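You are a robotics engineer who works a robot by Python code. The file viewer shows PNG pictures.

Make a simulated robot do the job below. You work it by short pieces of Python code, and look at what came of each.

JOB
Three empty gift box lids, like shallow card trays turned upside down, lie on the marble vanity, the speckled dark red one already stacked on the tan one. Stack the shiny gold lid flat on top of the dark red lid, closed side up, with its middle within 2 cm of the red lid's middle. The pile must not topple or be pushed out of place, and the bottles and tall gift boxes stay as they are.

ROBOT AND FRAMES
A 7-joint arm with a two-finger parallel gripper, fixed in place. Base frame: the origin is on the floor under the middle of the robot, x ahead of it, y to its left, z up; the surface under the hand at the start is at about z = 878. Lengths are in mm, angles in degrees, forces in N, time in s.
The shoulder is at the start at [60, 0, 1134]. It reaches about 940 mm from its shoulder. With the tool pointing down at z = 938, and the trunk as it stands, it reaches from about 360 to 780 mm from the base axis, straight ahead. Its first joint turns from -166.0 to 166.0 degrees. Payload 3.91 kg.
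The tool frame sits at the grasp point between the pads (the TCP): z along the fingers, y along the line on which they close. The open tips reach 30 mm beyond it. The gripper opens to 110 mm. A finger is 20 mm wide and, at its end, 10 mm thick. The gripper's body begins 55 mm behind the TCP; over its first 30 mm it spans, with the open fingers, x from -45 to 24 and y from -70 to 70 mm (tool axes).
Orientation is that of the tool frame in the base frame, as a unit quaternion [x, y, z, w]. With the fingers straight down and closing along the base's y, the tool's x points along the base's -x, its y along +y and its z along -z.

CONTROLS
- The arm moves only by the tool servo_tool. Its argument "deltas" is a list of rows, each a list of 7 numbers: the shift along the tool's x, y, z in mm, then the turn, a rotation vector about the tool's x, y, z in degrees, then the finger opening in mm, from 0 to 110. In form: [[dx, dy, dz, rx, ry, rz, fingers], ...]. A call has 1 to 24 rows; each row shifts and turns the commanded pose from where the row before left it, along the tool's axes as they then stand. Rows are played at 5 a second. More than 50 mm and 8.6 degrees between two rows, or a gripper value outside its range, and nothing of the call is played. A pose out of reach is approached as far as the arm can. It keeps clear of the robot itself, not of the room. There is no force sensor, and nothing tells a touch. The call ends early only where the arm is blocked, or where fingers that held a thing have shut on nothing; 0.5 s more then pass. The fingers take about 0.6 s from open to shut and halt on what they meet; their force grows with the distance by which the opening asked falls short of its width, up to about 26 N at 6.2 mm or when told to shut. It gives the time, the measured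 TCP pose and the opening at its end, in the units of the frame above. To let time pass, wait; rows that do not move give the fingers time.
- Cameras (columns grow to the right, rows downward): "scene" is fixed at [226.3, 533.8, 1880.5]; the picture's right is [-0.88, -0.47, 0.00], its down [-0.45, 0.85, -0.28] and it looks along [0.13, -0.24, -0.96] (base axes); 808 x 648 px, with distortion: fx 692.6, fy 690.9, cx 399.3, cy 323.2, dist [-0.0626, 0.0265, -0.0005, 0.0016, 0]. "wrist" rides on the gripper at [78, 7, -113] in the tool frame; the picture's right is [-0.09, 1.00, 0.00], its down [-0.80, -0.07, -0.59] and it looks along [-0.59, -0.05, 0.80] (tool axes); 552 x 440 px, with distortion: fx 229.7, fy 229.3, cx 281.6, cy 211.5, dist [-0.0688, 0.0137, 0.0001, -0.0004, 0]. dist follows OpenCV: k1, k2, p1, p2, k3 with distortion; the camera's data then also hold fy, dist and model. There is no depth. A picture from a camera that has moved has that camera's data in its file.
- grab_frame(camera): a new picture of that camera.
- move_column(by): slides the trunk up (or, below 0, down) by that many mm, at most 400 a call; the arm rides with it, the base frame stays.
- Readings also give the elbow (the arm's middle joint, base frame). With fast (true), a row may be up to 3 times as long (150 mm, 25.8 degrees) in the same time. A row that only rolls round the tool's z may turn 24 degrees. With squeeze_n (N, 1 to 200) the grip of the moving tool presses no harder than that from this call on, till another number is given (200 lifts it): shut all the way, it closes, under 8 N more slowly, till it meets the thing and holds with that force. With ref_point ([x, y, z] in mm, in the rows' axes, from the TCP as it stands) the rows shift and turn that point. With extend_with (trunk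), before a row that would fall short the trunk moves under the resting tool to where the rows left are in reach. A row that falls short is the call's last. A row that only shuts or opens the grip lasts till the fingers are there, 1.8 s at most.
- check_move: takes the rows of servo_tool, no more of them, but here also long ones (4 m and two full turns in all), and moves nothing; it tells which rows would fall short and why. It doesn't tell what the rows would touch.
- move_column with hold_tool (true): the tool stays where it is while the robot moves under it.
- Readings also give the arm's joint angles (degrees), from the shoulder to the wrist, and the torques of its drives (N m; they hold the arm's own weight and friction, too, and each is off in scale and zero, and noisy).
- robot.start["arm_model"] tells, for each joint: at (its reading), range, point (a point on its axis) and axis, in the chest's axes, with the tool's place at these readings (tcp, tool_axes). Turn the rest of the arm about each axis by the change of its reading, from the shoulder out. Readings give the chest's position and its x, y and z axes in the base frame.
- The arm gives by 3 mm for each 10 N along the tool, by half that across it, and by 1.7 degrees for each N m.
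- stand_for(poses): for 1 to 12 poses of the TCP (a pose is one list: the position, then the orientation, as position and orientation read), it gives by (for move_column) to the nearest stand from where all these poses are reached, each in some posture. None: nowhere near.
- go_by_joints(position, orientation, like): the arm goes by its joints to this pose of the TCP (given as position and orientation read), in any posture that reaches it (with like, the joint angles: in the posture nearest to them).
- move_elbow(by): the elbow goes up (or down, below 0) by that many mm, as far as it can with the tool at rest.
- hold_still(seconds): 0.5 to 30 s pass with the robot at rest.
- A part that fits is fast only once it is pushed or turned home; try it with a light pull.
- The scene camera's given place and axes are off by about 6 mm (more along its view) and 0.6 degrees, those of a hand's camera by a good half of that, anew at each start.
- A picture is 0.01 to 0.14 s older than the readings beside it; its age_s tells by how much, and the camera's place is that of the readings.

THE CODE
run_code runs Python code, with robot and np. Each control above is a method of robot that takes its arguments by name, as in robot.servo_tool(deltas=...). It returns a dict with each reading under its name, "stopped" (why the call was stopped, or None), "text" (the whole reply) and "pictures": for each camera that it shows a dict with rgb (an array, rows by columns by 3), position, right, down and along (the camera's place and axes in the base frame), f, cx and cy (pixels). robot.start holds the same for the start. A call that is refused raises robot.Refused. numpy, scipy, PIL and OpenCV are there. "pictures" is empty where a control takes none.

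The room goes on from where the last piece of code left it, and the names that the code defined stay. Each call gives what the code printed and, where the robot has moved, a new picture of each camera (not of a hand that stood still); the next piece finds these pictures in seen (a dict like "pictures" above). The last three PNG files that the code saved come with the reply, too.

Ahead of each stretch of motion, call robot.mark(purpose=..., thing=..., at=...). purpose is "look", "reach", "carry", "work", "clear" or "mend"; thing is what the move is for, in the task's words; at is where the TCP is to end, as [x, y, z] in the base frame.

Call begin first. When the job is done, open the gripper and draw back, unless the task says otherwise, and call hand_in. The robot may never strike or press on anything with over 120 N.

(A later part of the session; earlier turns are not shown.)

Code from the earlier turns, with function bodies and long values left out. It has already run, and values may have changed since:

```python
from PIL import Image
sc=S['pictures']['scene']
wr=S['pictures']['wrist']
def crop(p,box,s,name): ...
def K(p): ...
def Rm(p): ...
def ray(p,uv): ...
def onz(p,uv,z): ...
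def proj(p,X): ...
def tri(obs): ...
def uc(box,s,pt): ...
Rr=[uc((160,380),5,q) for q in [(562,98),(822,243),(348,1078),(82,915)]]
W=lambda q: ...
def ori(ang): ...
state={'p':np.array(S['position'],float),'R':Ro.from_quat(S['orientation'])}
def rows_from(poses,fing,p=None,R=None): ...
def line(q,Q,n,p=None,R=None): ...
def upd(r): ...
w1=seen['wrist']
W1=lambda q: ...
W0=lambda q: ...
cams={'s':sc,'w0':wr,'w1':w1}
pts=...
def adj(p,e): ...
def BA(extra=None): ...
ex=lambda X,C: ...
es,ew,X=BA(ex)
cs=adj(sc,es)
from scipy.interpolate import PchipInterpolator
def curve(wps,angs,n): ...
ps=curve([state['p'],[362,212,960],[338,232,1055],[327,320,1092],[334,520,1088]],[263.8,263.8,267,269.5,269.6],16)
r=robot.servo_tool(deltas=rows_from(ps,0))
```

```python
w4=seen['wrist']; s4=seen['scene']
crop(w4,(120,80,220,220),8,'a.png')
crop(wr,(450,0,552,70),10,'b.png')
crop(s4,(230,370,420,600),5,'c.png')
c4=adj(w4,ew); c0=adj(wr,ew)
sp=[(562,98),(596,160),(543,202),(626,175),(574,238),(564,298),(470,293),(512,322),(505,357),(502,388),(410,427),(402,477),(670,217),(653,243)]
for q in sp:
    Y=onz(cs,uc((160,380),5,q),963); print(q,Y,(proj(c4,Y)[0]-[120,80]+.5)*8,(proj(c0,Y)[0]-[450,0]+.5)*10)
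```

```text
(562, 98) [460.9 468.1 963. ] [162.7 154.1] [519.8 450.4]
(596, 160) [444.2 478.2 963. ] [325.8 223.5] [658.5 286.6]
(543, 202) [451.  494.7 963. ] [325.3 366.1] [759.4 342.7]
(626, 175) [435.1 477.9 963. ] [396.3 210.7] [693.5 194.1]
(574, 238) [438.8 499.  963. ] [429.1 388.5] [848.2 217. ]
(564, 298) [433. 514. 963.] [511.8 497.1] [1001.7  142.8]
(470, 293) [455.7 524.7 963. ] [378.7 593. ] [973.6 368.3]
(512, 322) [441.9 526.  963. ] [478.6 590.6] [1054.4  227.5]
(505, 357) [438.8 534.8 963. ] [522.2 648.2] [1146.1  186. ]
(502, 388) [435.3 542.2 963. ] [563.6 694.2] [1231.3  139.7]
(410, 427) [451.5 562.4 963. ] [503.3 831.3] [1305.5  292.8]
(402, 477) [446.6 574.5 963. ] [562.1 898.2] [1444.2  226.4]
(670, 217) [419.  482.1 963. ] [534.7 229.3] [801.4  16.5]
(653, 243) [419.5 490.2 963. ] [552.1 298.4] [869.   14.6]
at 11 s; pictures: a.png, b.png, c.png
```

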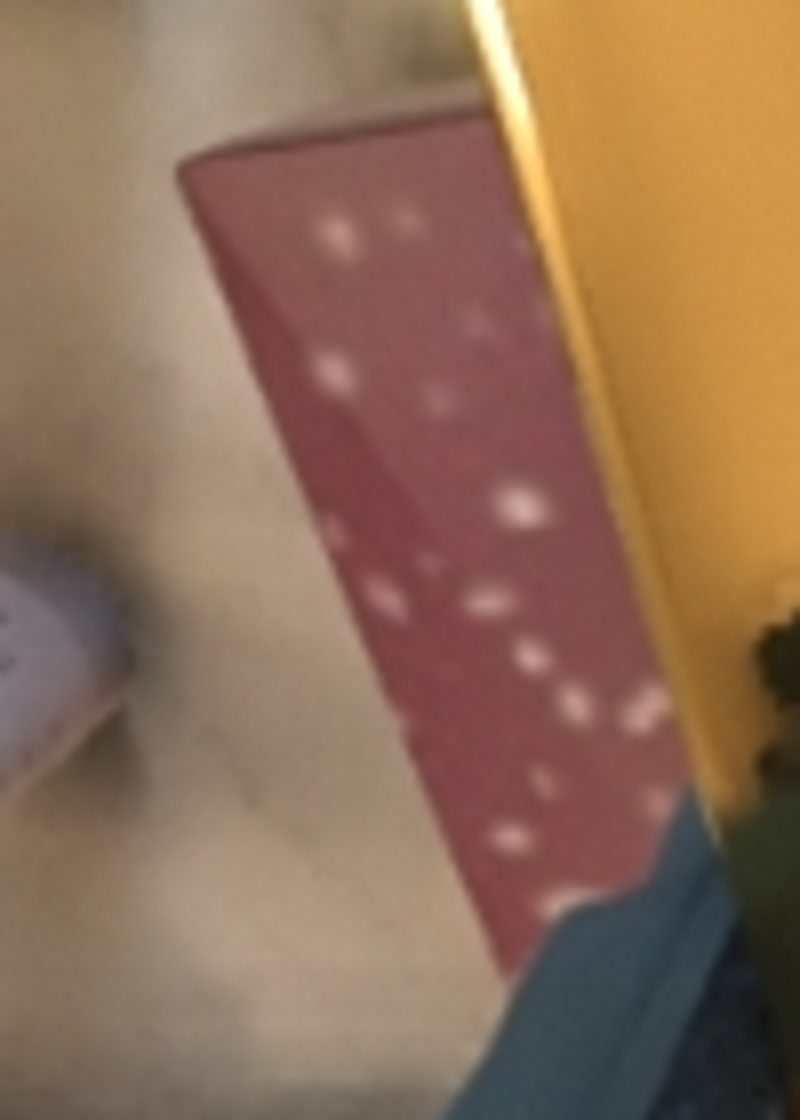

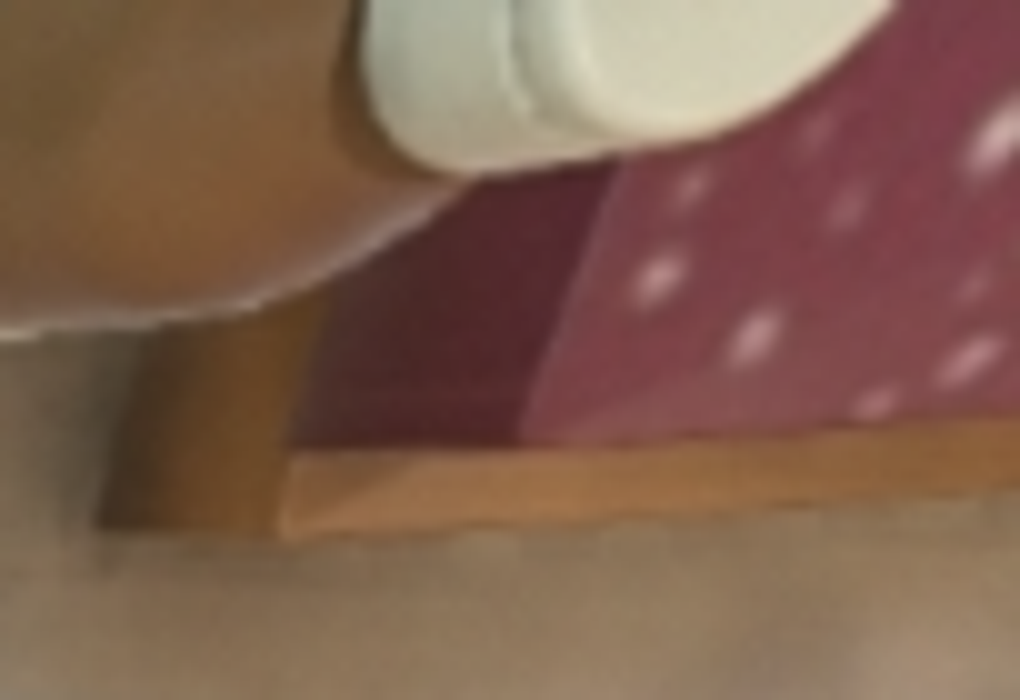

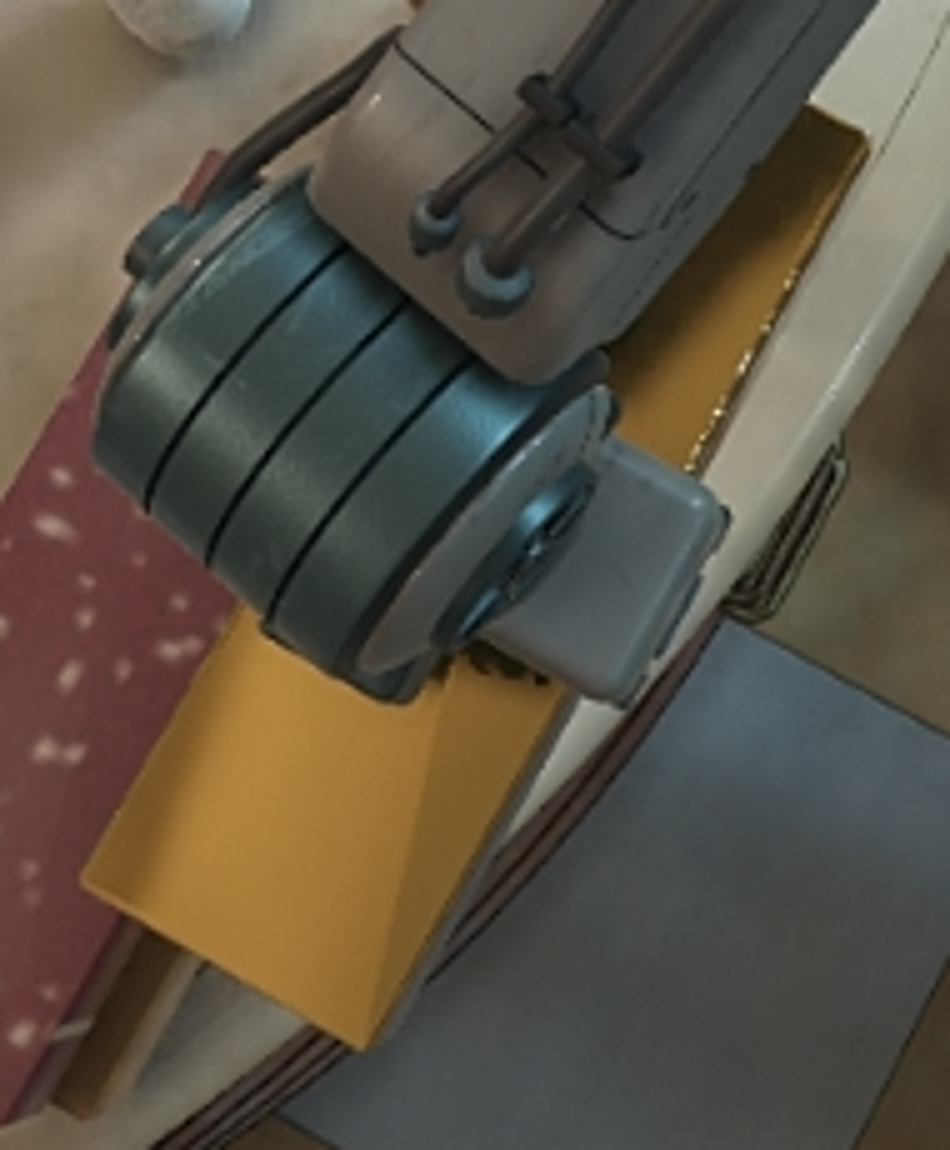

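```python
cams['w4']=w4; cams['s4']=s4
A=lambda q: uc((160,380),5,q); B=lambda q: uc((120,80),8,q); C0=lambda q: uc((450,0),10,q)
pts['r0']={'s':Rr[0],'w4':B((177,166)),'w0':C0((519,443))}
for i,(a,b,c) in enumerate([((596,160),(338,235),(658,280)),((543,202),(335,373),(756,337)),((626,175),(405,220),(692,186)),((574,238),(438,398),(847,210)),((564,298),(521,508),(998,138)),((470,293),(385,598),(970,360)),((512,322),(488,600),None),((505,357),(532,657),None),((502,388),(575,703),None),((410,427),(511,837),None)]):
    pts['k%d'%i]={'s':A(a),'w4':B(b)}
    if c: pts['k%d'%i]['w0']=C0(c)
es,ew,X=BA(ex)
cs=adj(sc,es); zr=np.mean([X[k][2] for k in X if k[0]=='k']); 
PR=np.array([onz(cs,g,zr) for g in Rr]); d=PR[2]+PR[3]-PR[0]-PR[1]; print(zr,PR,PR.mean(0),np.degrees(np.arctan2(d[1],d[0])))
H=np.array([onz(cs,uc((230,370),5,q),1088.5) for q in [(866,137),(363,1052),(79,880)]]); print(H,(H[0]+H[2])/2,np.linalg.norm(H[0]-H[1]),np.linalg.norm(H[2]-H[1]),np.degrees(np.arctan2(*(H[1]-H[0])[1::-1])))
c0=adj(wr,ew)
for h in (35,40,45): print(h,(proj(c0,X['r0']-[0,0,h])[0]-[450,0]+.5)*10)
for z in (915,920,925):
    T=onz(c0,C0((277,543)),z); print(z,T,[(proj(c0,[T[0],T[1],zz])[0]-[450,0]+.5)*10 for zz in (874,878,882)])
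```

```text
cost 5.946582020439157 es [-1.  -1.4 -3.4  0.4 -0.2  0. ] ew [1.6 0.6 2.9 0.  0.2 0.1]
g0 [385.1  87.9 899.9] [387.3  92.2 917.5] [0.6 0.6 1.4]
g1 [311.4  92.  880.6] [314.5  99.7 917.6] [0.7 0.6 1.5]
g2 [336.1 335.  907.4] [338.7 330.6 917.5] [0.9 1.  1.5]
g3 [410.9 325.7 909.7] [412.9 323.3 917.6] [0.8 0.8 1.5]
cap [456.  303.9 954.8] [457.6 302.2 960.8] [0.8 0.8 2.1]
green [538.  373.2 999.1] [ 540.4  369.7 1009.5] [1.2 0.9 2.4]
r0 [457.9 470.2 961.3] [460.5 469.8 962. ] [1.  0.8 2.1]
box [512.8 235.3 968.2] [513.4 235.1 988.7] [1.1 0.8 3.1]
k0 [441.4 480.6 960.7] [443.8 480.  962.2] [0.9 0.8 2.1]
k1 [448.4 497.  960.6] [450.7 496.2 962.1] [1.  0.9 2.1]
k2 [432.3 480.2 960.6] [434.6 479.4 962.5] [0.9 0.8 2.1]
k3 [436.1 501.7 960.3] [438.4 500.8 962.4] [0.9 0.9 2.1]
k4 [430.5 517.1 959.6] [432.7 516.  962. ] [1.  1.  2.2]
k5 [453.2 527.2 960.5] [455.4 526.3 962.4] [1.  1.  2.2]
k6 [436.7 528.3 967.7] [441.4 527.9 962.8] [1.4 1.1 3.1]
k7 [434.2 537.3 966. ] [438.2 536.8 962.7] [1.3 1.2 3.1]
k8 [431.1 545.  964.7] [434.6 544.2 962.7] [1.3 1.2 3. ]
k9 [447.4 564.9 965. ] [451.2 564.4 962.2] [1.3 1.2 2.9]
962.3786411399633 [[460.8 469.7 962.4]
 [379.2 470.6 962.4]
 [380.5 711.3 962.4]
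 [461.2 710.5 962.4]] [420.4 590.5 962.4] 89.80061863489549
[[ 295.5  404.4 1088.5]
 [ 297.4  635.2 1088.5]
 [ 370.9  633.9 1088.5]] [ 333.2  519.1 1088.5] 230.83145451508295 73.52380505594611 89.54867698987488
35 [329.1 445.8]
40 [304.6 446. ]
45 [280.7 446.1]
915 [473.3 475.6 915. ] [array([106.1, 535.9]), array([121.5, 536.6]), array([137.1, 537.4])]
920 [473.  471.9 920. ] [array([ 85.1, 535. ]), array([100.3, 535.7]), array([115.8, 536.4])]
925 [472.7 468.2 925. ] [array([ 64.1, 534. ]), array([ 79.2, 534.7]), array([ 94.4, 535.4])]
at 11 s; pictures: none, as the robot has not moved
```

```python
ps=curve([state['p'],[368,566,1082],[413,589,1050],[419.7,591,1022],[419.7,591,1005]],[269.2,269.4,269.5,269.5,269.5],10)+[(np.array([419.7,591,1001.3]),ori(269.5))]
rows=rows_from(ps,0)
ck=robot.check_move(deltas=rows)['text']; print(ck)
if 'every row' in ck:
    robot.mark(purpose='carry',thing='shiny gold lid',at=[419.7,591,1001.3])
    r=robot.servo_tool(deltas=rows); upd(r)
```

```text
every row is in reach
clock: 13.8
position: [421.2, 590.9, 1008.2]
orientation: [-0.706, 0.709, -0.001, 0.0]
finger_gap: 74.7
joint angles: [-47.5, 62.8, 28.8, 48.5, -26.6, 73.6, -20.1]
joint torques: [-1.42, -18.41, 2.34, -2.6, 0.09, 0.16, 0.02]
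elbow: [284.6, 273.8, 1279.4]
joints allow a turn about the tool's z of: [210.0, -160.0]
trunk travel left (down, up): [-579.0, 31.0]
chest position: [0.2, -1.1, 1134.1]
chest axes: [[1.0, 0.0, 0.0002], [0.0, 1.0, 0.0002], [-0.0002, -0.0002, 1.0]]
at 14 s; pictures: scene, wrist
```

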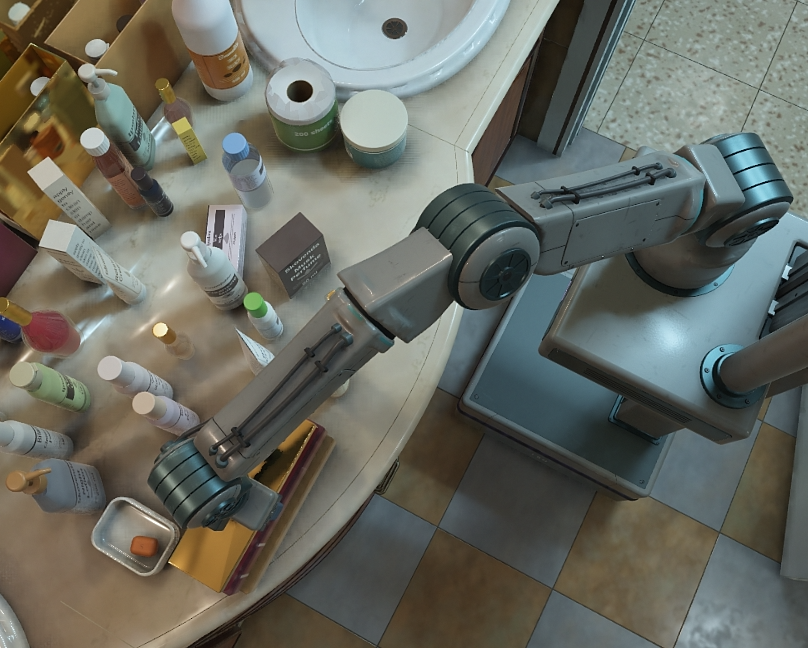

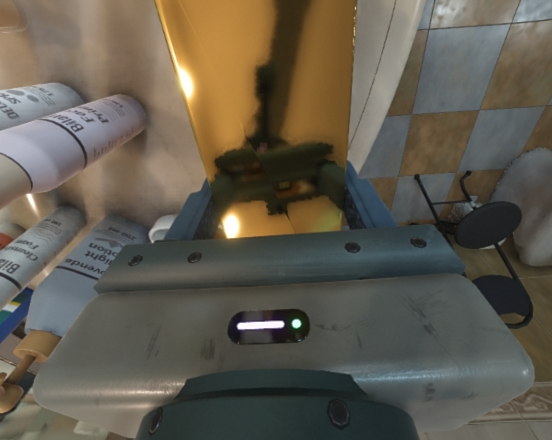

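```python
s5=seen['scene']; w5=seen['wrist']
crop(s5,(160,380,360,610),5,'a.png')
print([onz(cs,u,1008) for u in [(317,425),(221,593),(168,563)]])
```

```text
[array([ 381.6,  474.4, 1008. ]), array([ 382.9,  705.2, 1008. ]), array([ 458. ,  706.9, 1008. ])]
at 14 s; pictures: a.png
```

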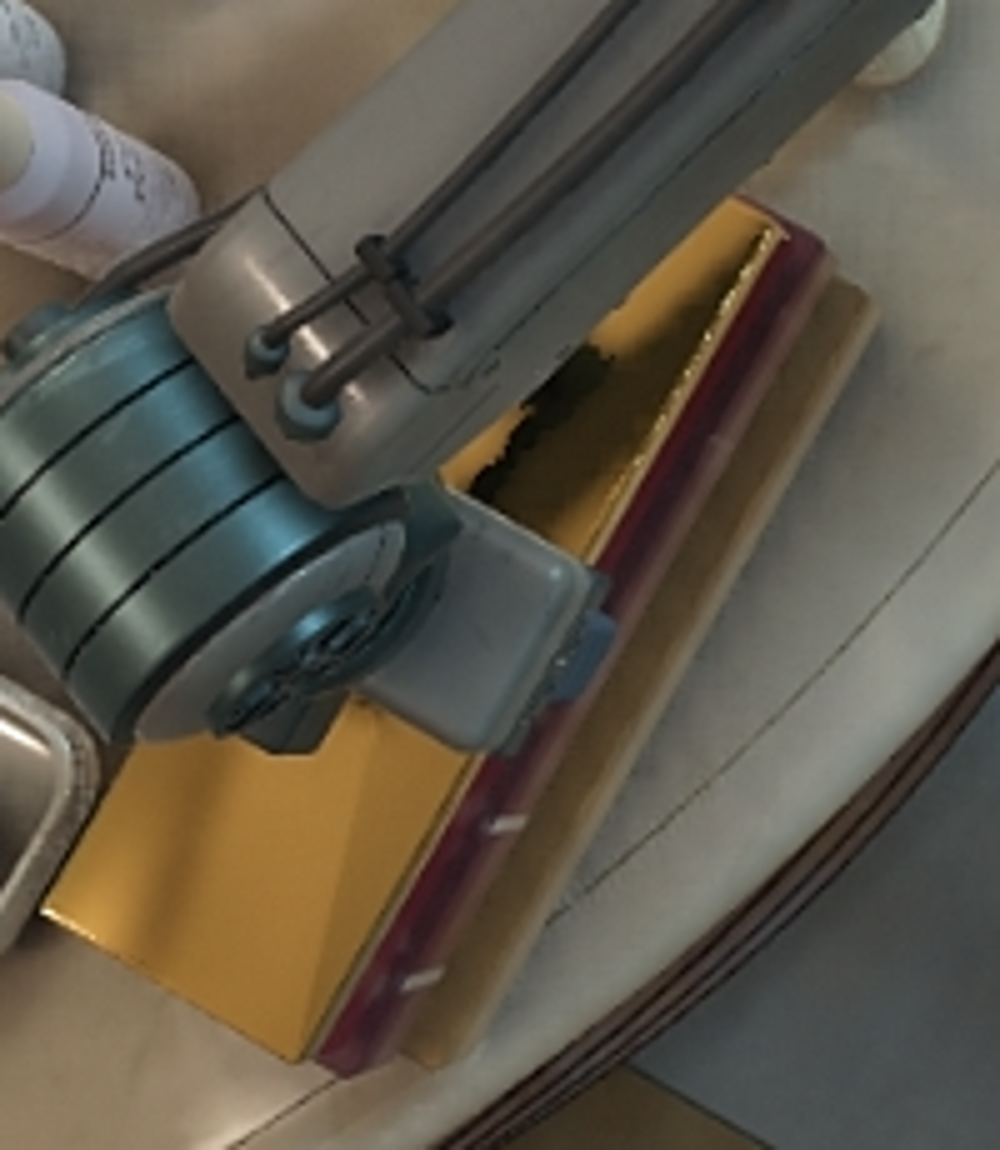

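```python
robot.mark(purpose='clear',thing='shiny gold lid',at=[385,555,1170])
p0=state['p']+[0,0,3]
ps=curve([p0,p0+[0,0,60],[385,555,1170]],[269.7,269.7,269.7],7)
rows=[[0,0,-3,0,0,0,102],[0,0,0,0,0,0,102],[0,0,0,0,0,0,102]]+rows_from(ps,102,p=p0)
r=robot.servo_tool(deltas=rows); upd(r)
```

```text
clock: 16.3
position: [383.9, 553.9, 1164.4]
orientation: [-0.706, 0.709, 0.0, 0.001]
finger_gap: 101.9
joint angles: [-44.2, 47.0, 34.3, 54.9, -24.5, 84.1, -18.0]
joint torques: [-0.15, -21.39, 3.23, -6.29, -0.09, -0.02, -0.02]
elbow: [260.5, 226.0, 1370.7]
joints allow a turn about the tool's z of: [210.0, -160.0]
trunk travel left (down, up): [-579.0, 31.0]
chest position: [0.7, -0.6, 1134.2]
chest axes: [[1.0, 0.0, -0.0002], [0.0, 1.0, -0.0004], [0.0002, 0.0004, 1.0]]
at 16 s; pictures: scene, wrist
```

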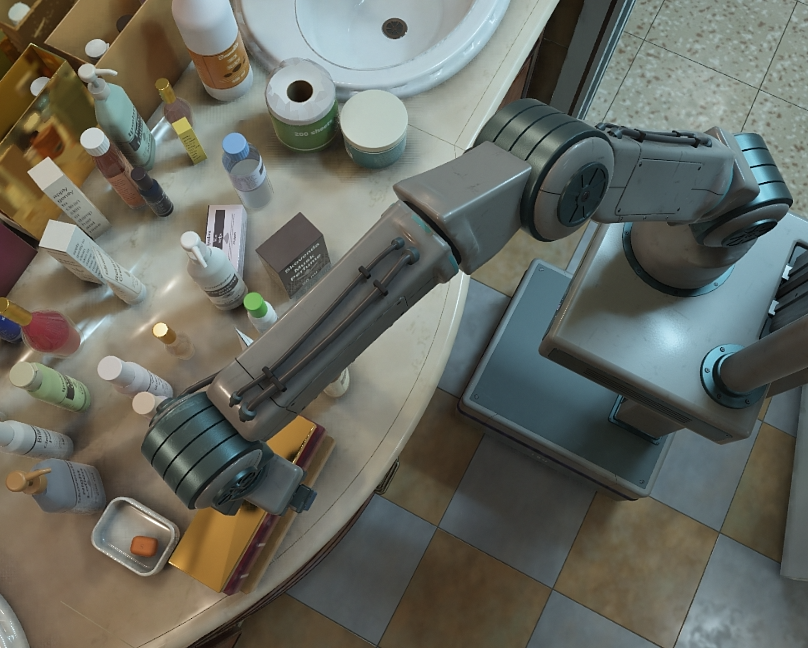

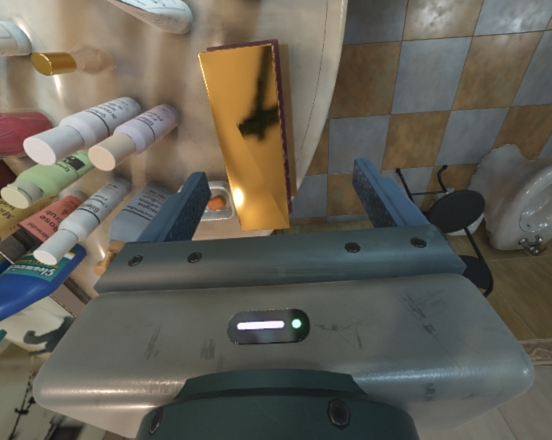

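```python
s6=seen['scene']; w6=seen['wrist']; c6=adj(w6,ew)
Q=np.array([onz(c6,u,1008) for u in [(198,53),(272,44),(289,227),(243,231)]]); print(Q,Q.mean(0),'red',PR.mean(0))
print('red corners now',[onz(c6,u,962.4) for u in [(206,47),(278,39)]],PR[:2])
df=np.abs(s6['rgb'].astype(int)-sc['rgb'].astype(int)).clip(0,85)*3
Image.fromarray(df.astype('uint8')).save('a.png'); crop(w6,(170,20,330,245),4,'b.png')
```

```text
[[ 458.4  473.7 1008. ]
 [ 385.3  473.9 1008. ]
 [ 386.1  704.9 1008. ]
 [ 457.5  706.4 1008. ]] [ 421.8  589.7 1008. ] red [420.4 590.5 962.4]
red corners now [array([461.5, 468.4, 962.4]), array([379.5, 469.2, 962.4])] [[460.8 469.7 962.4]
 [379.2 470.6 962.4]]
at 16 s; pictures: a.png, b.png
```

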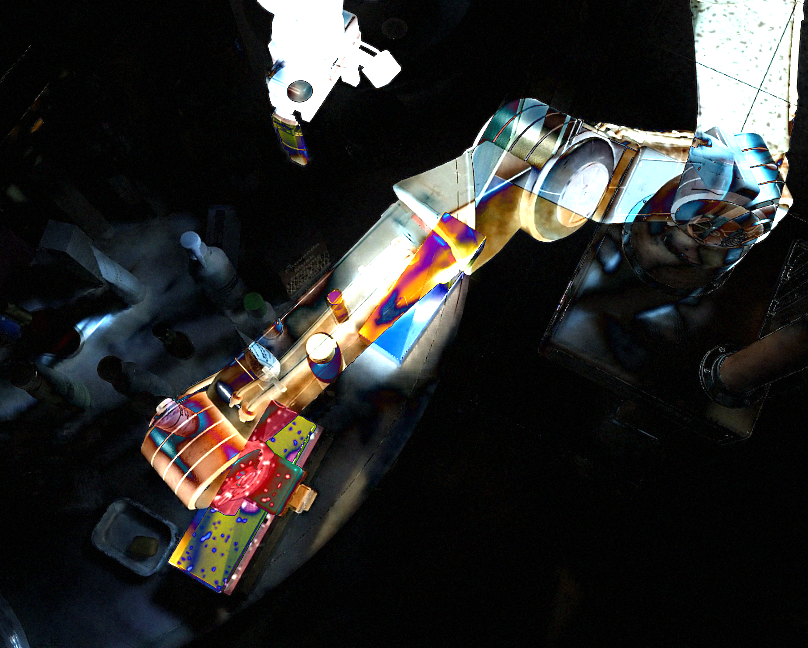

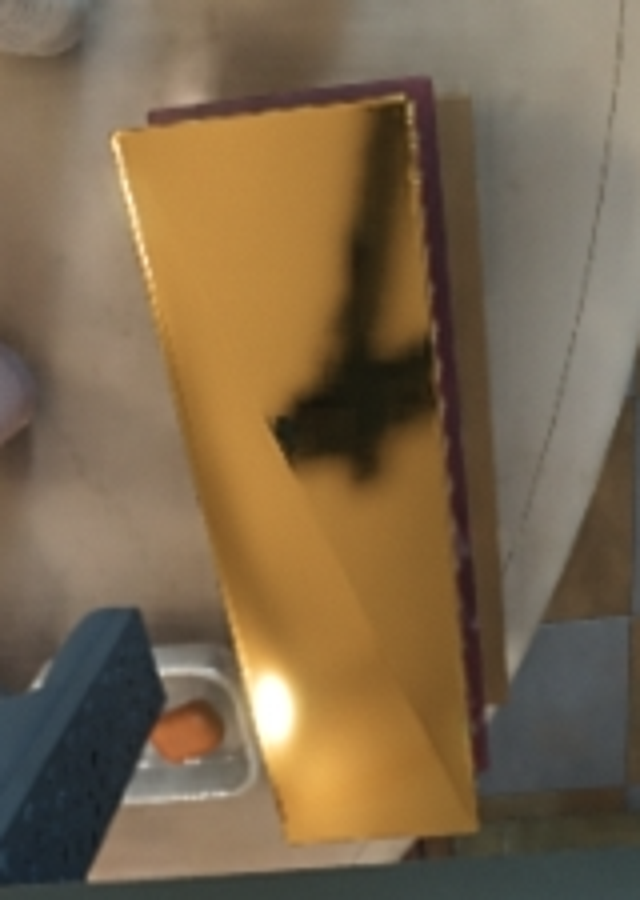

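Request:
hand_in()

```text
Handed in.
```

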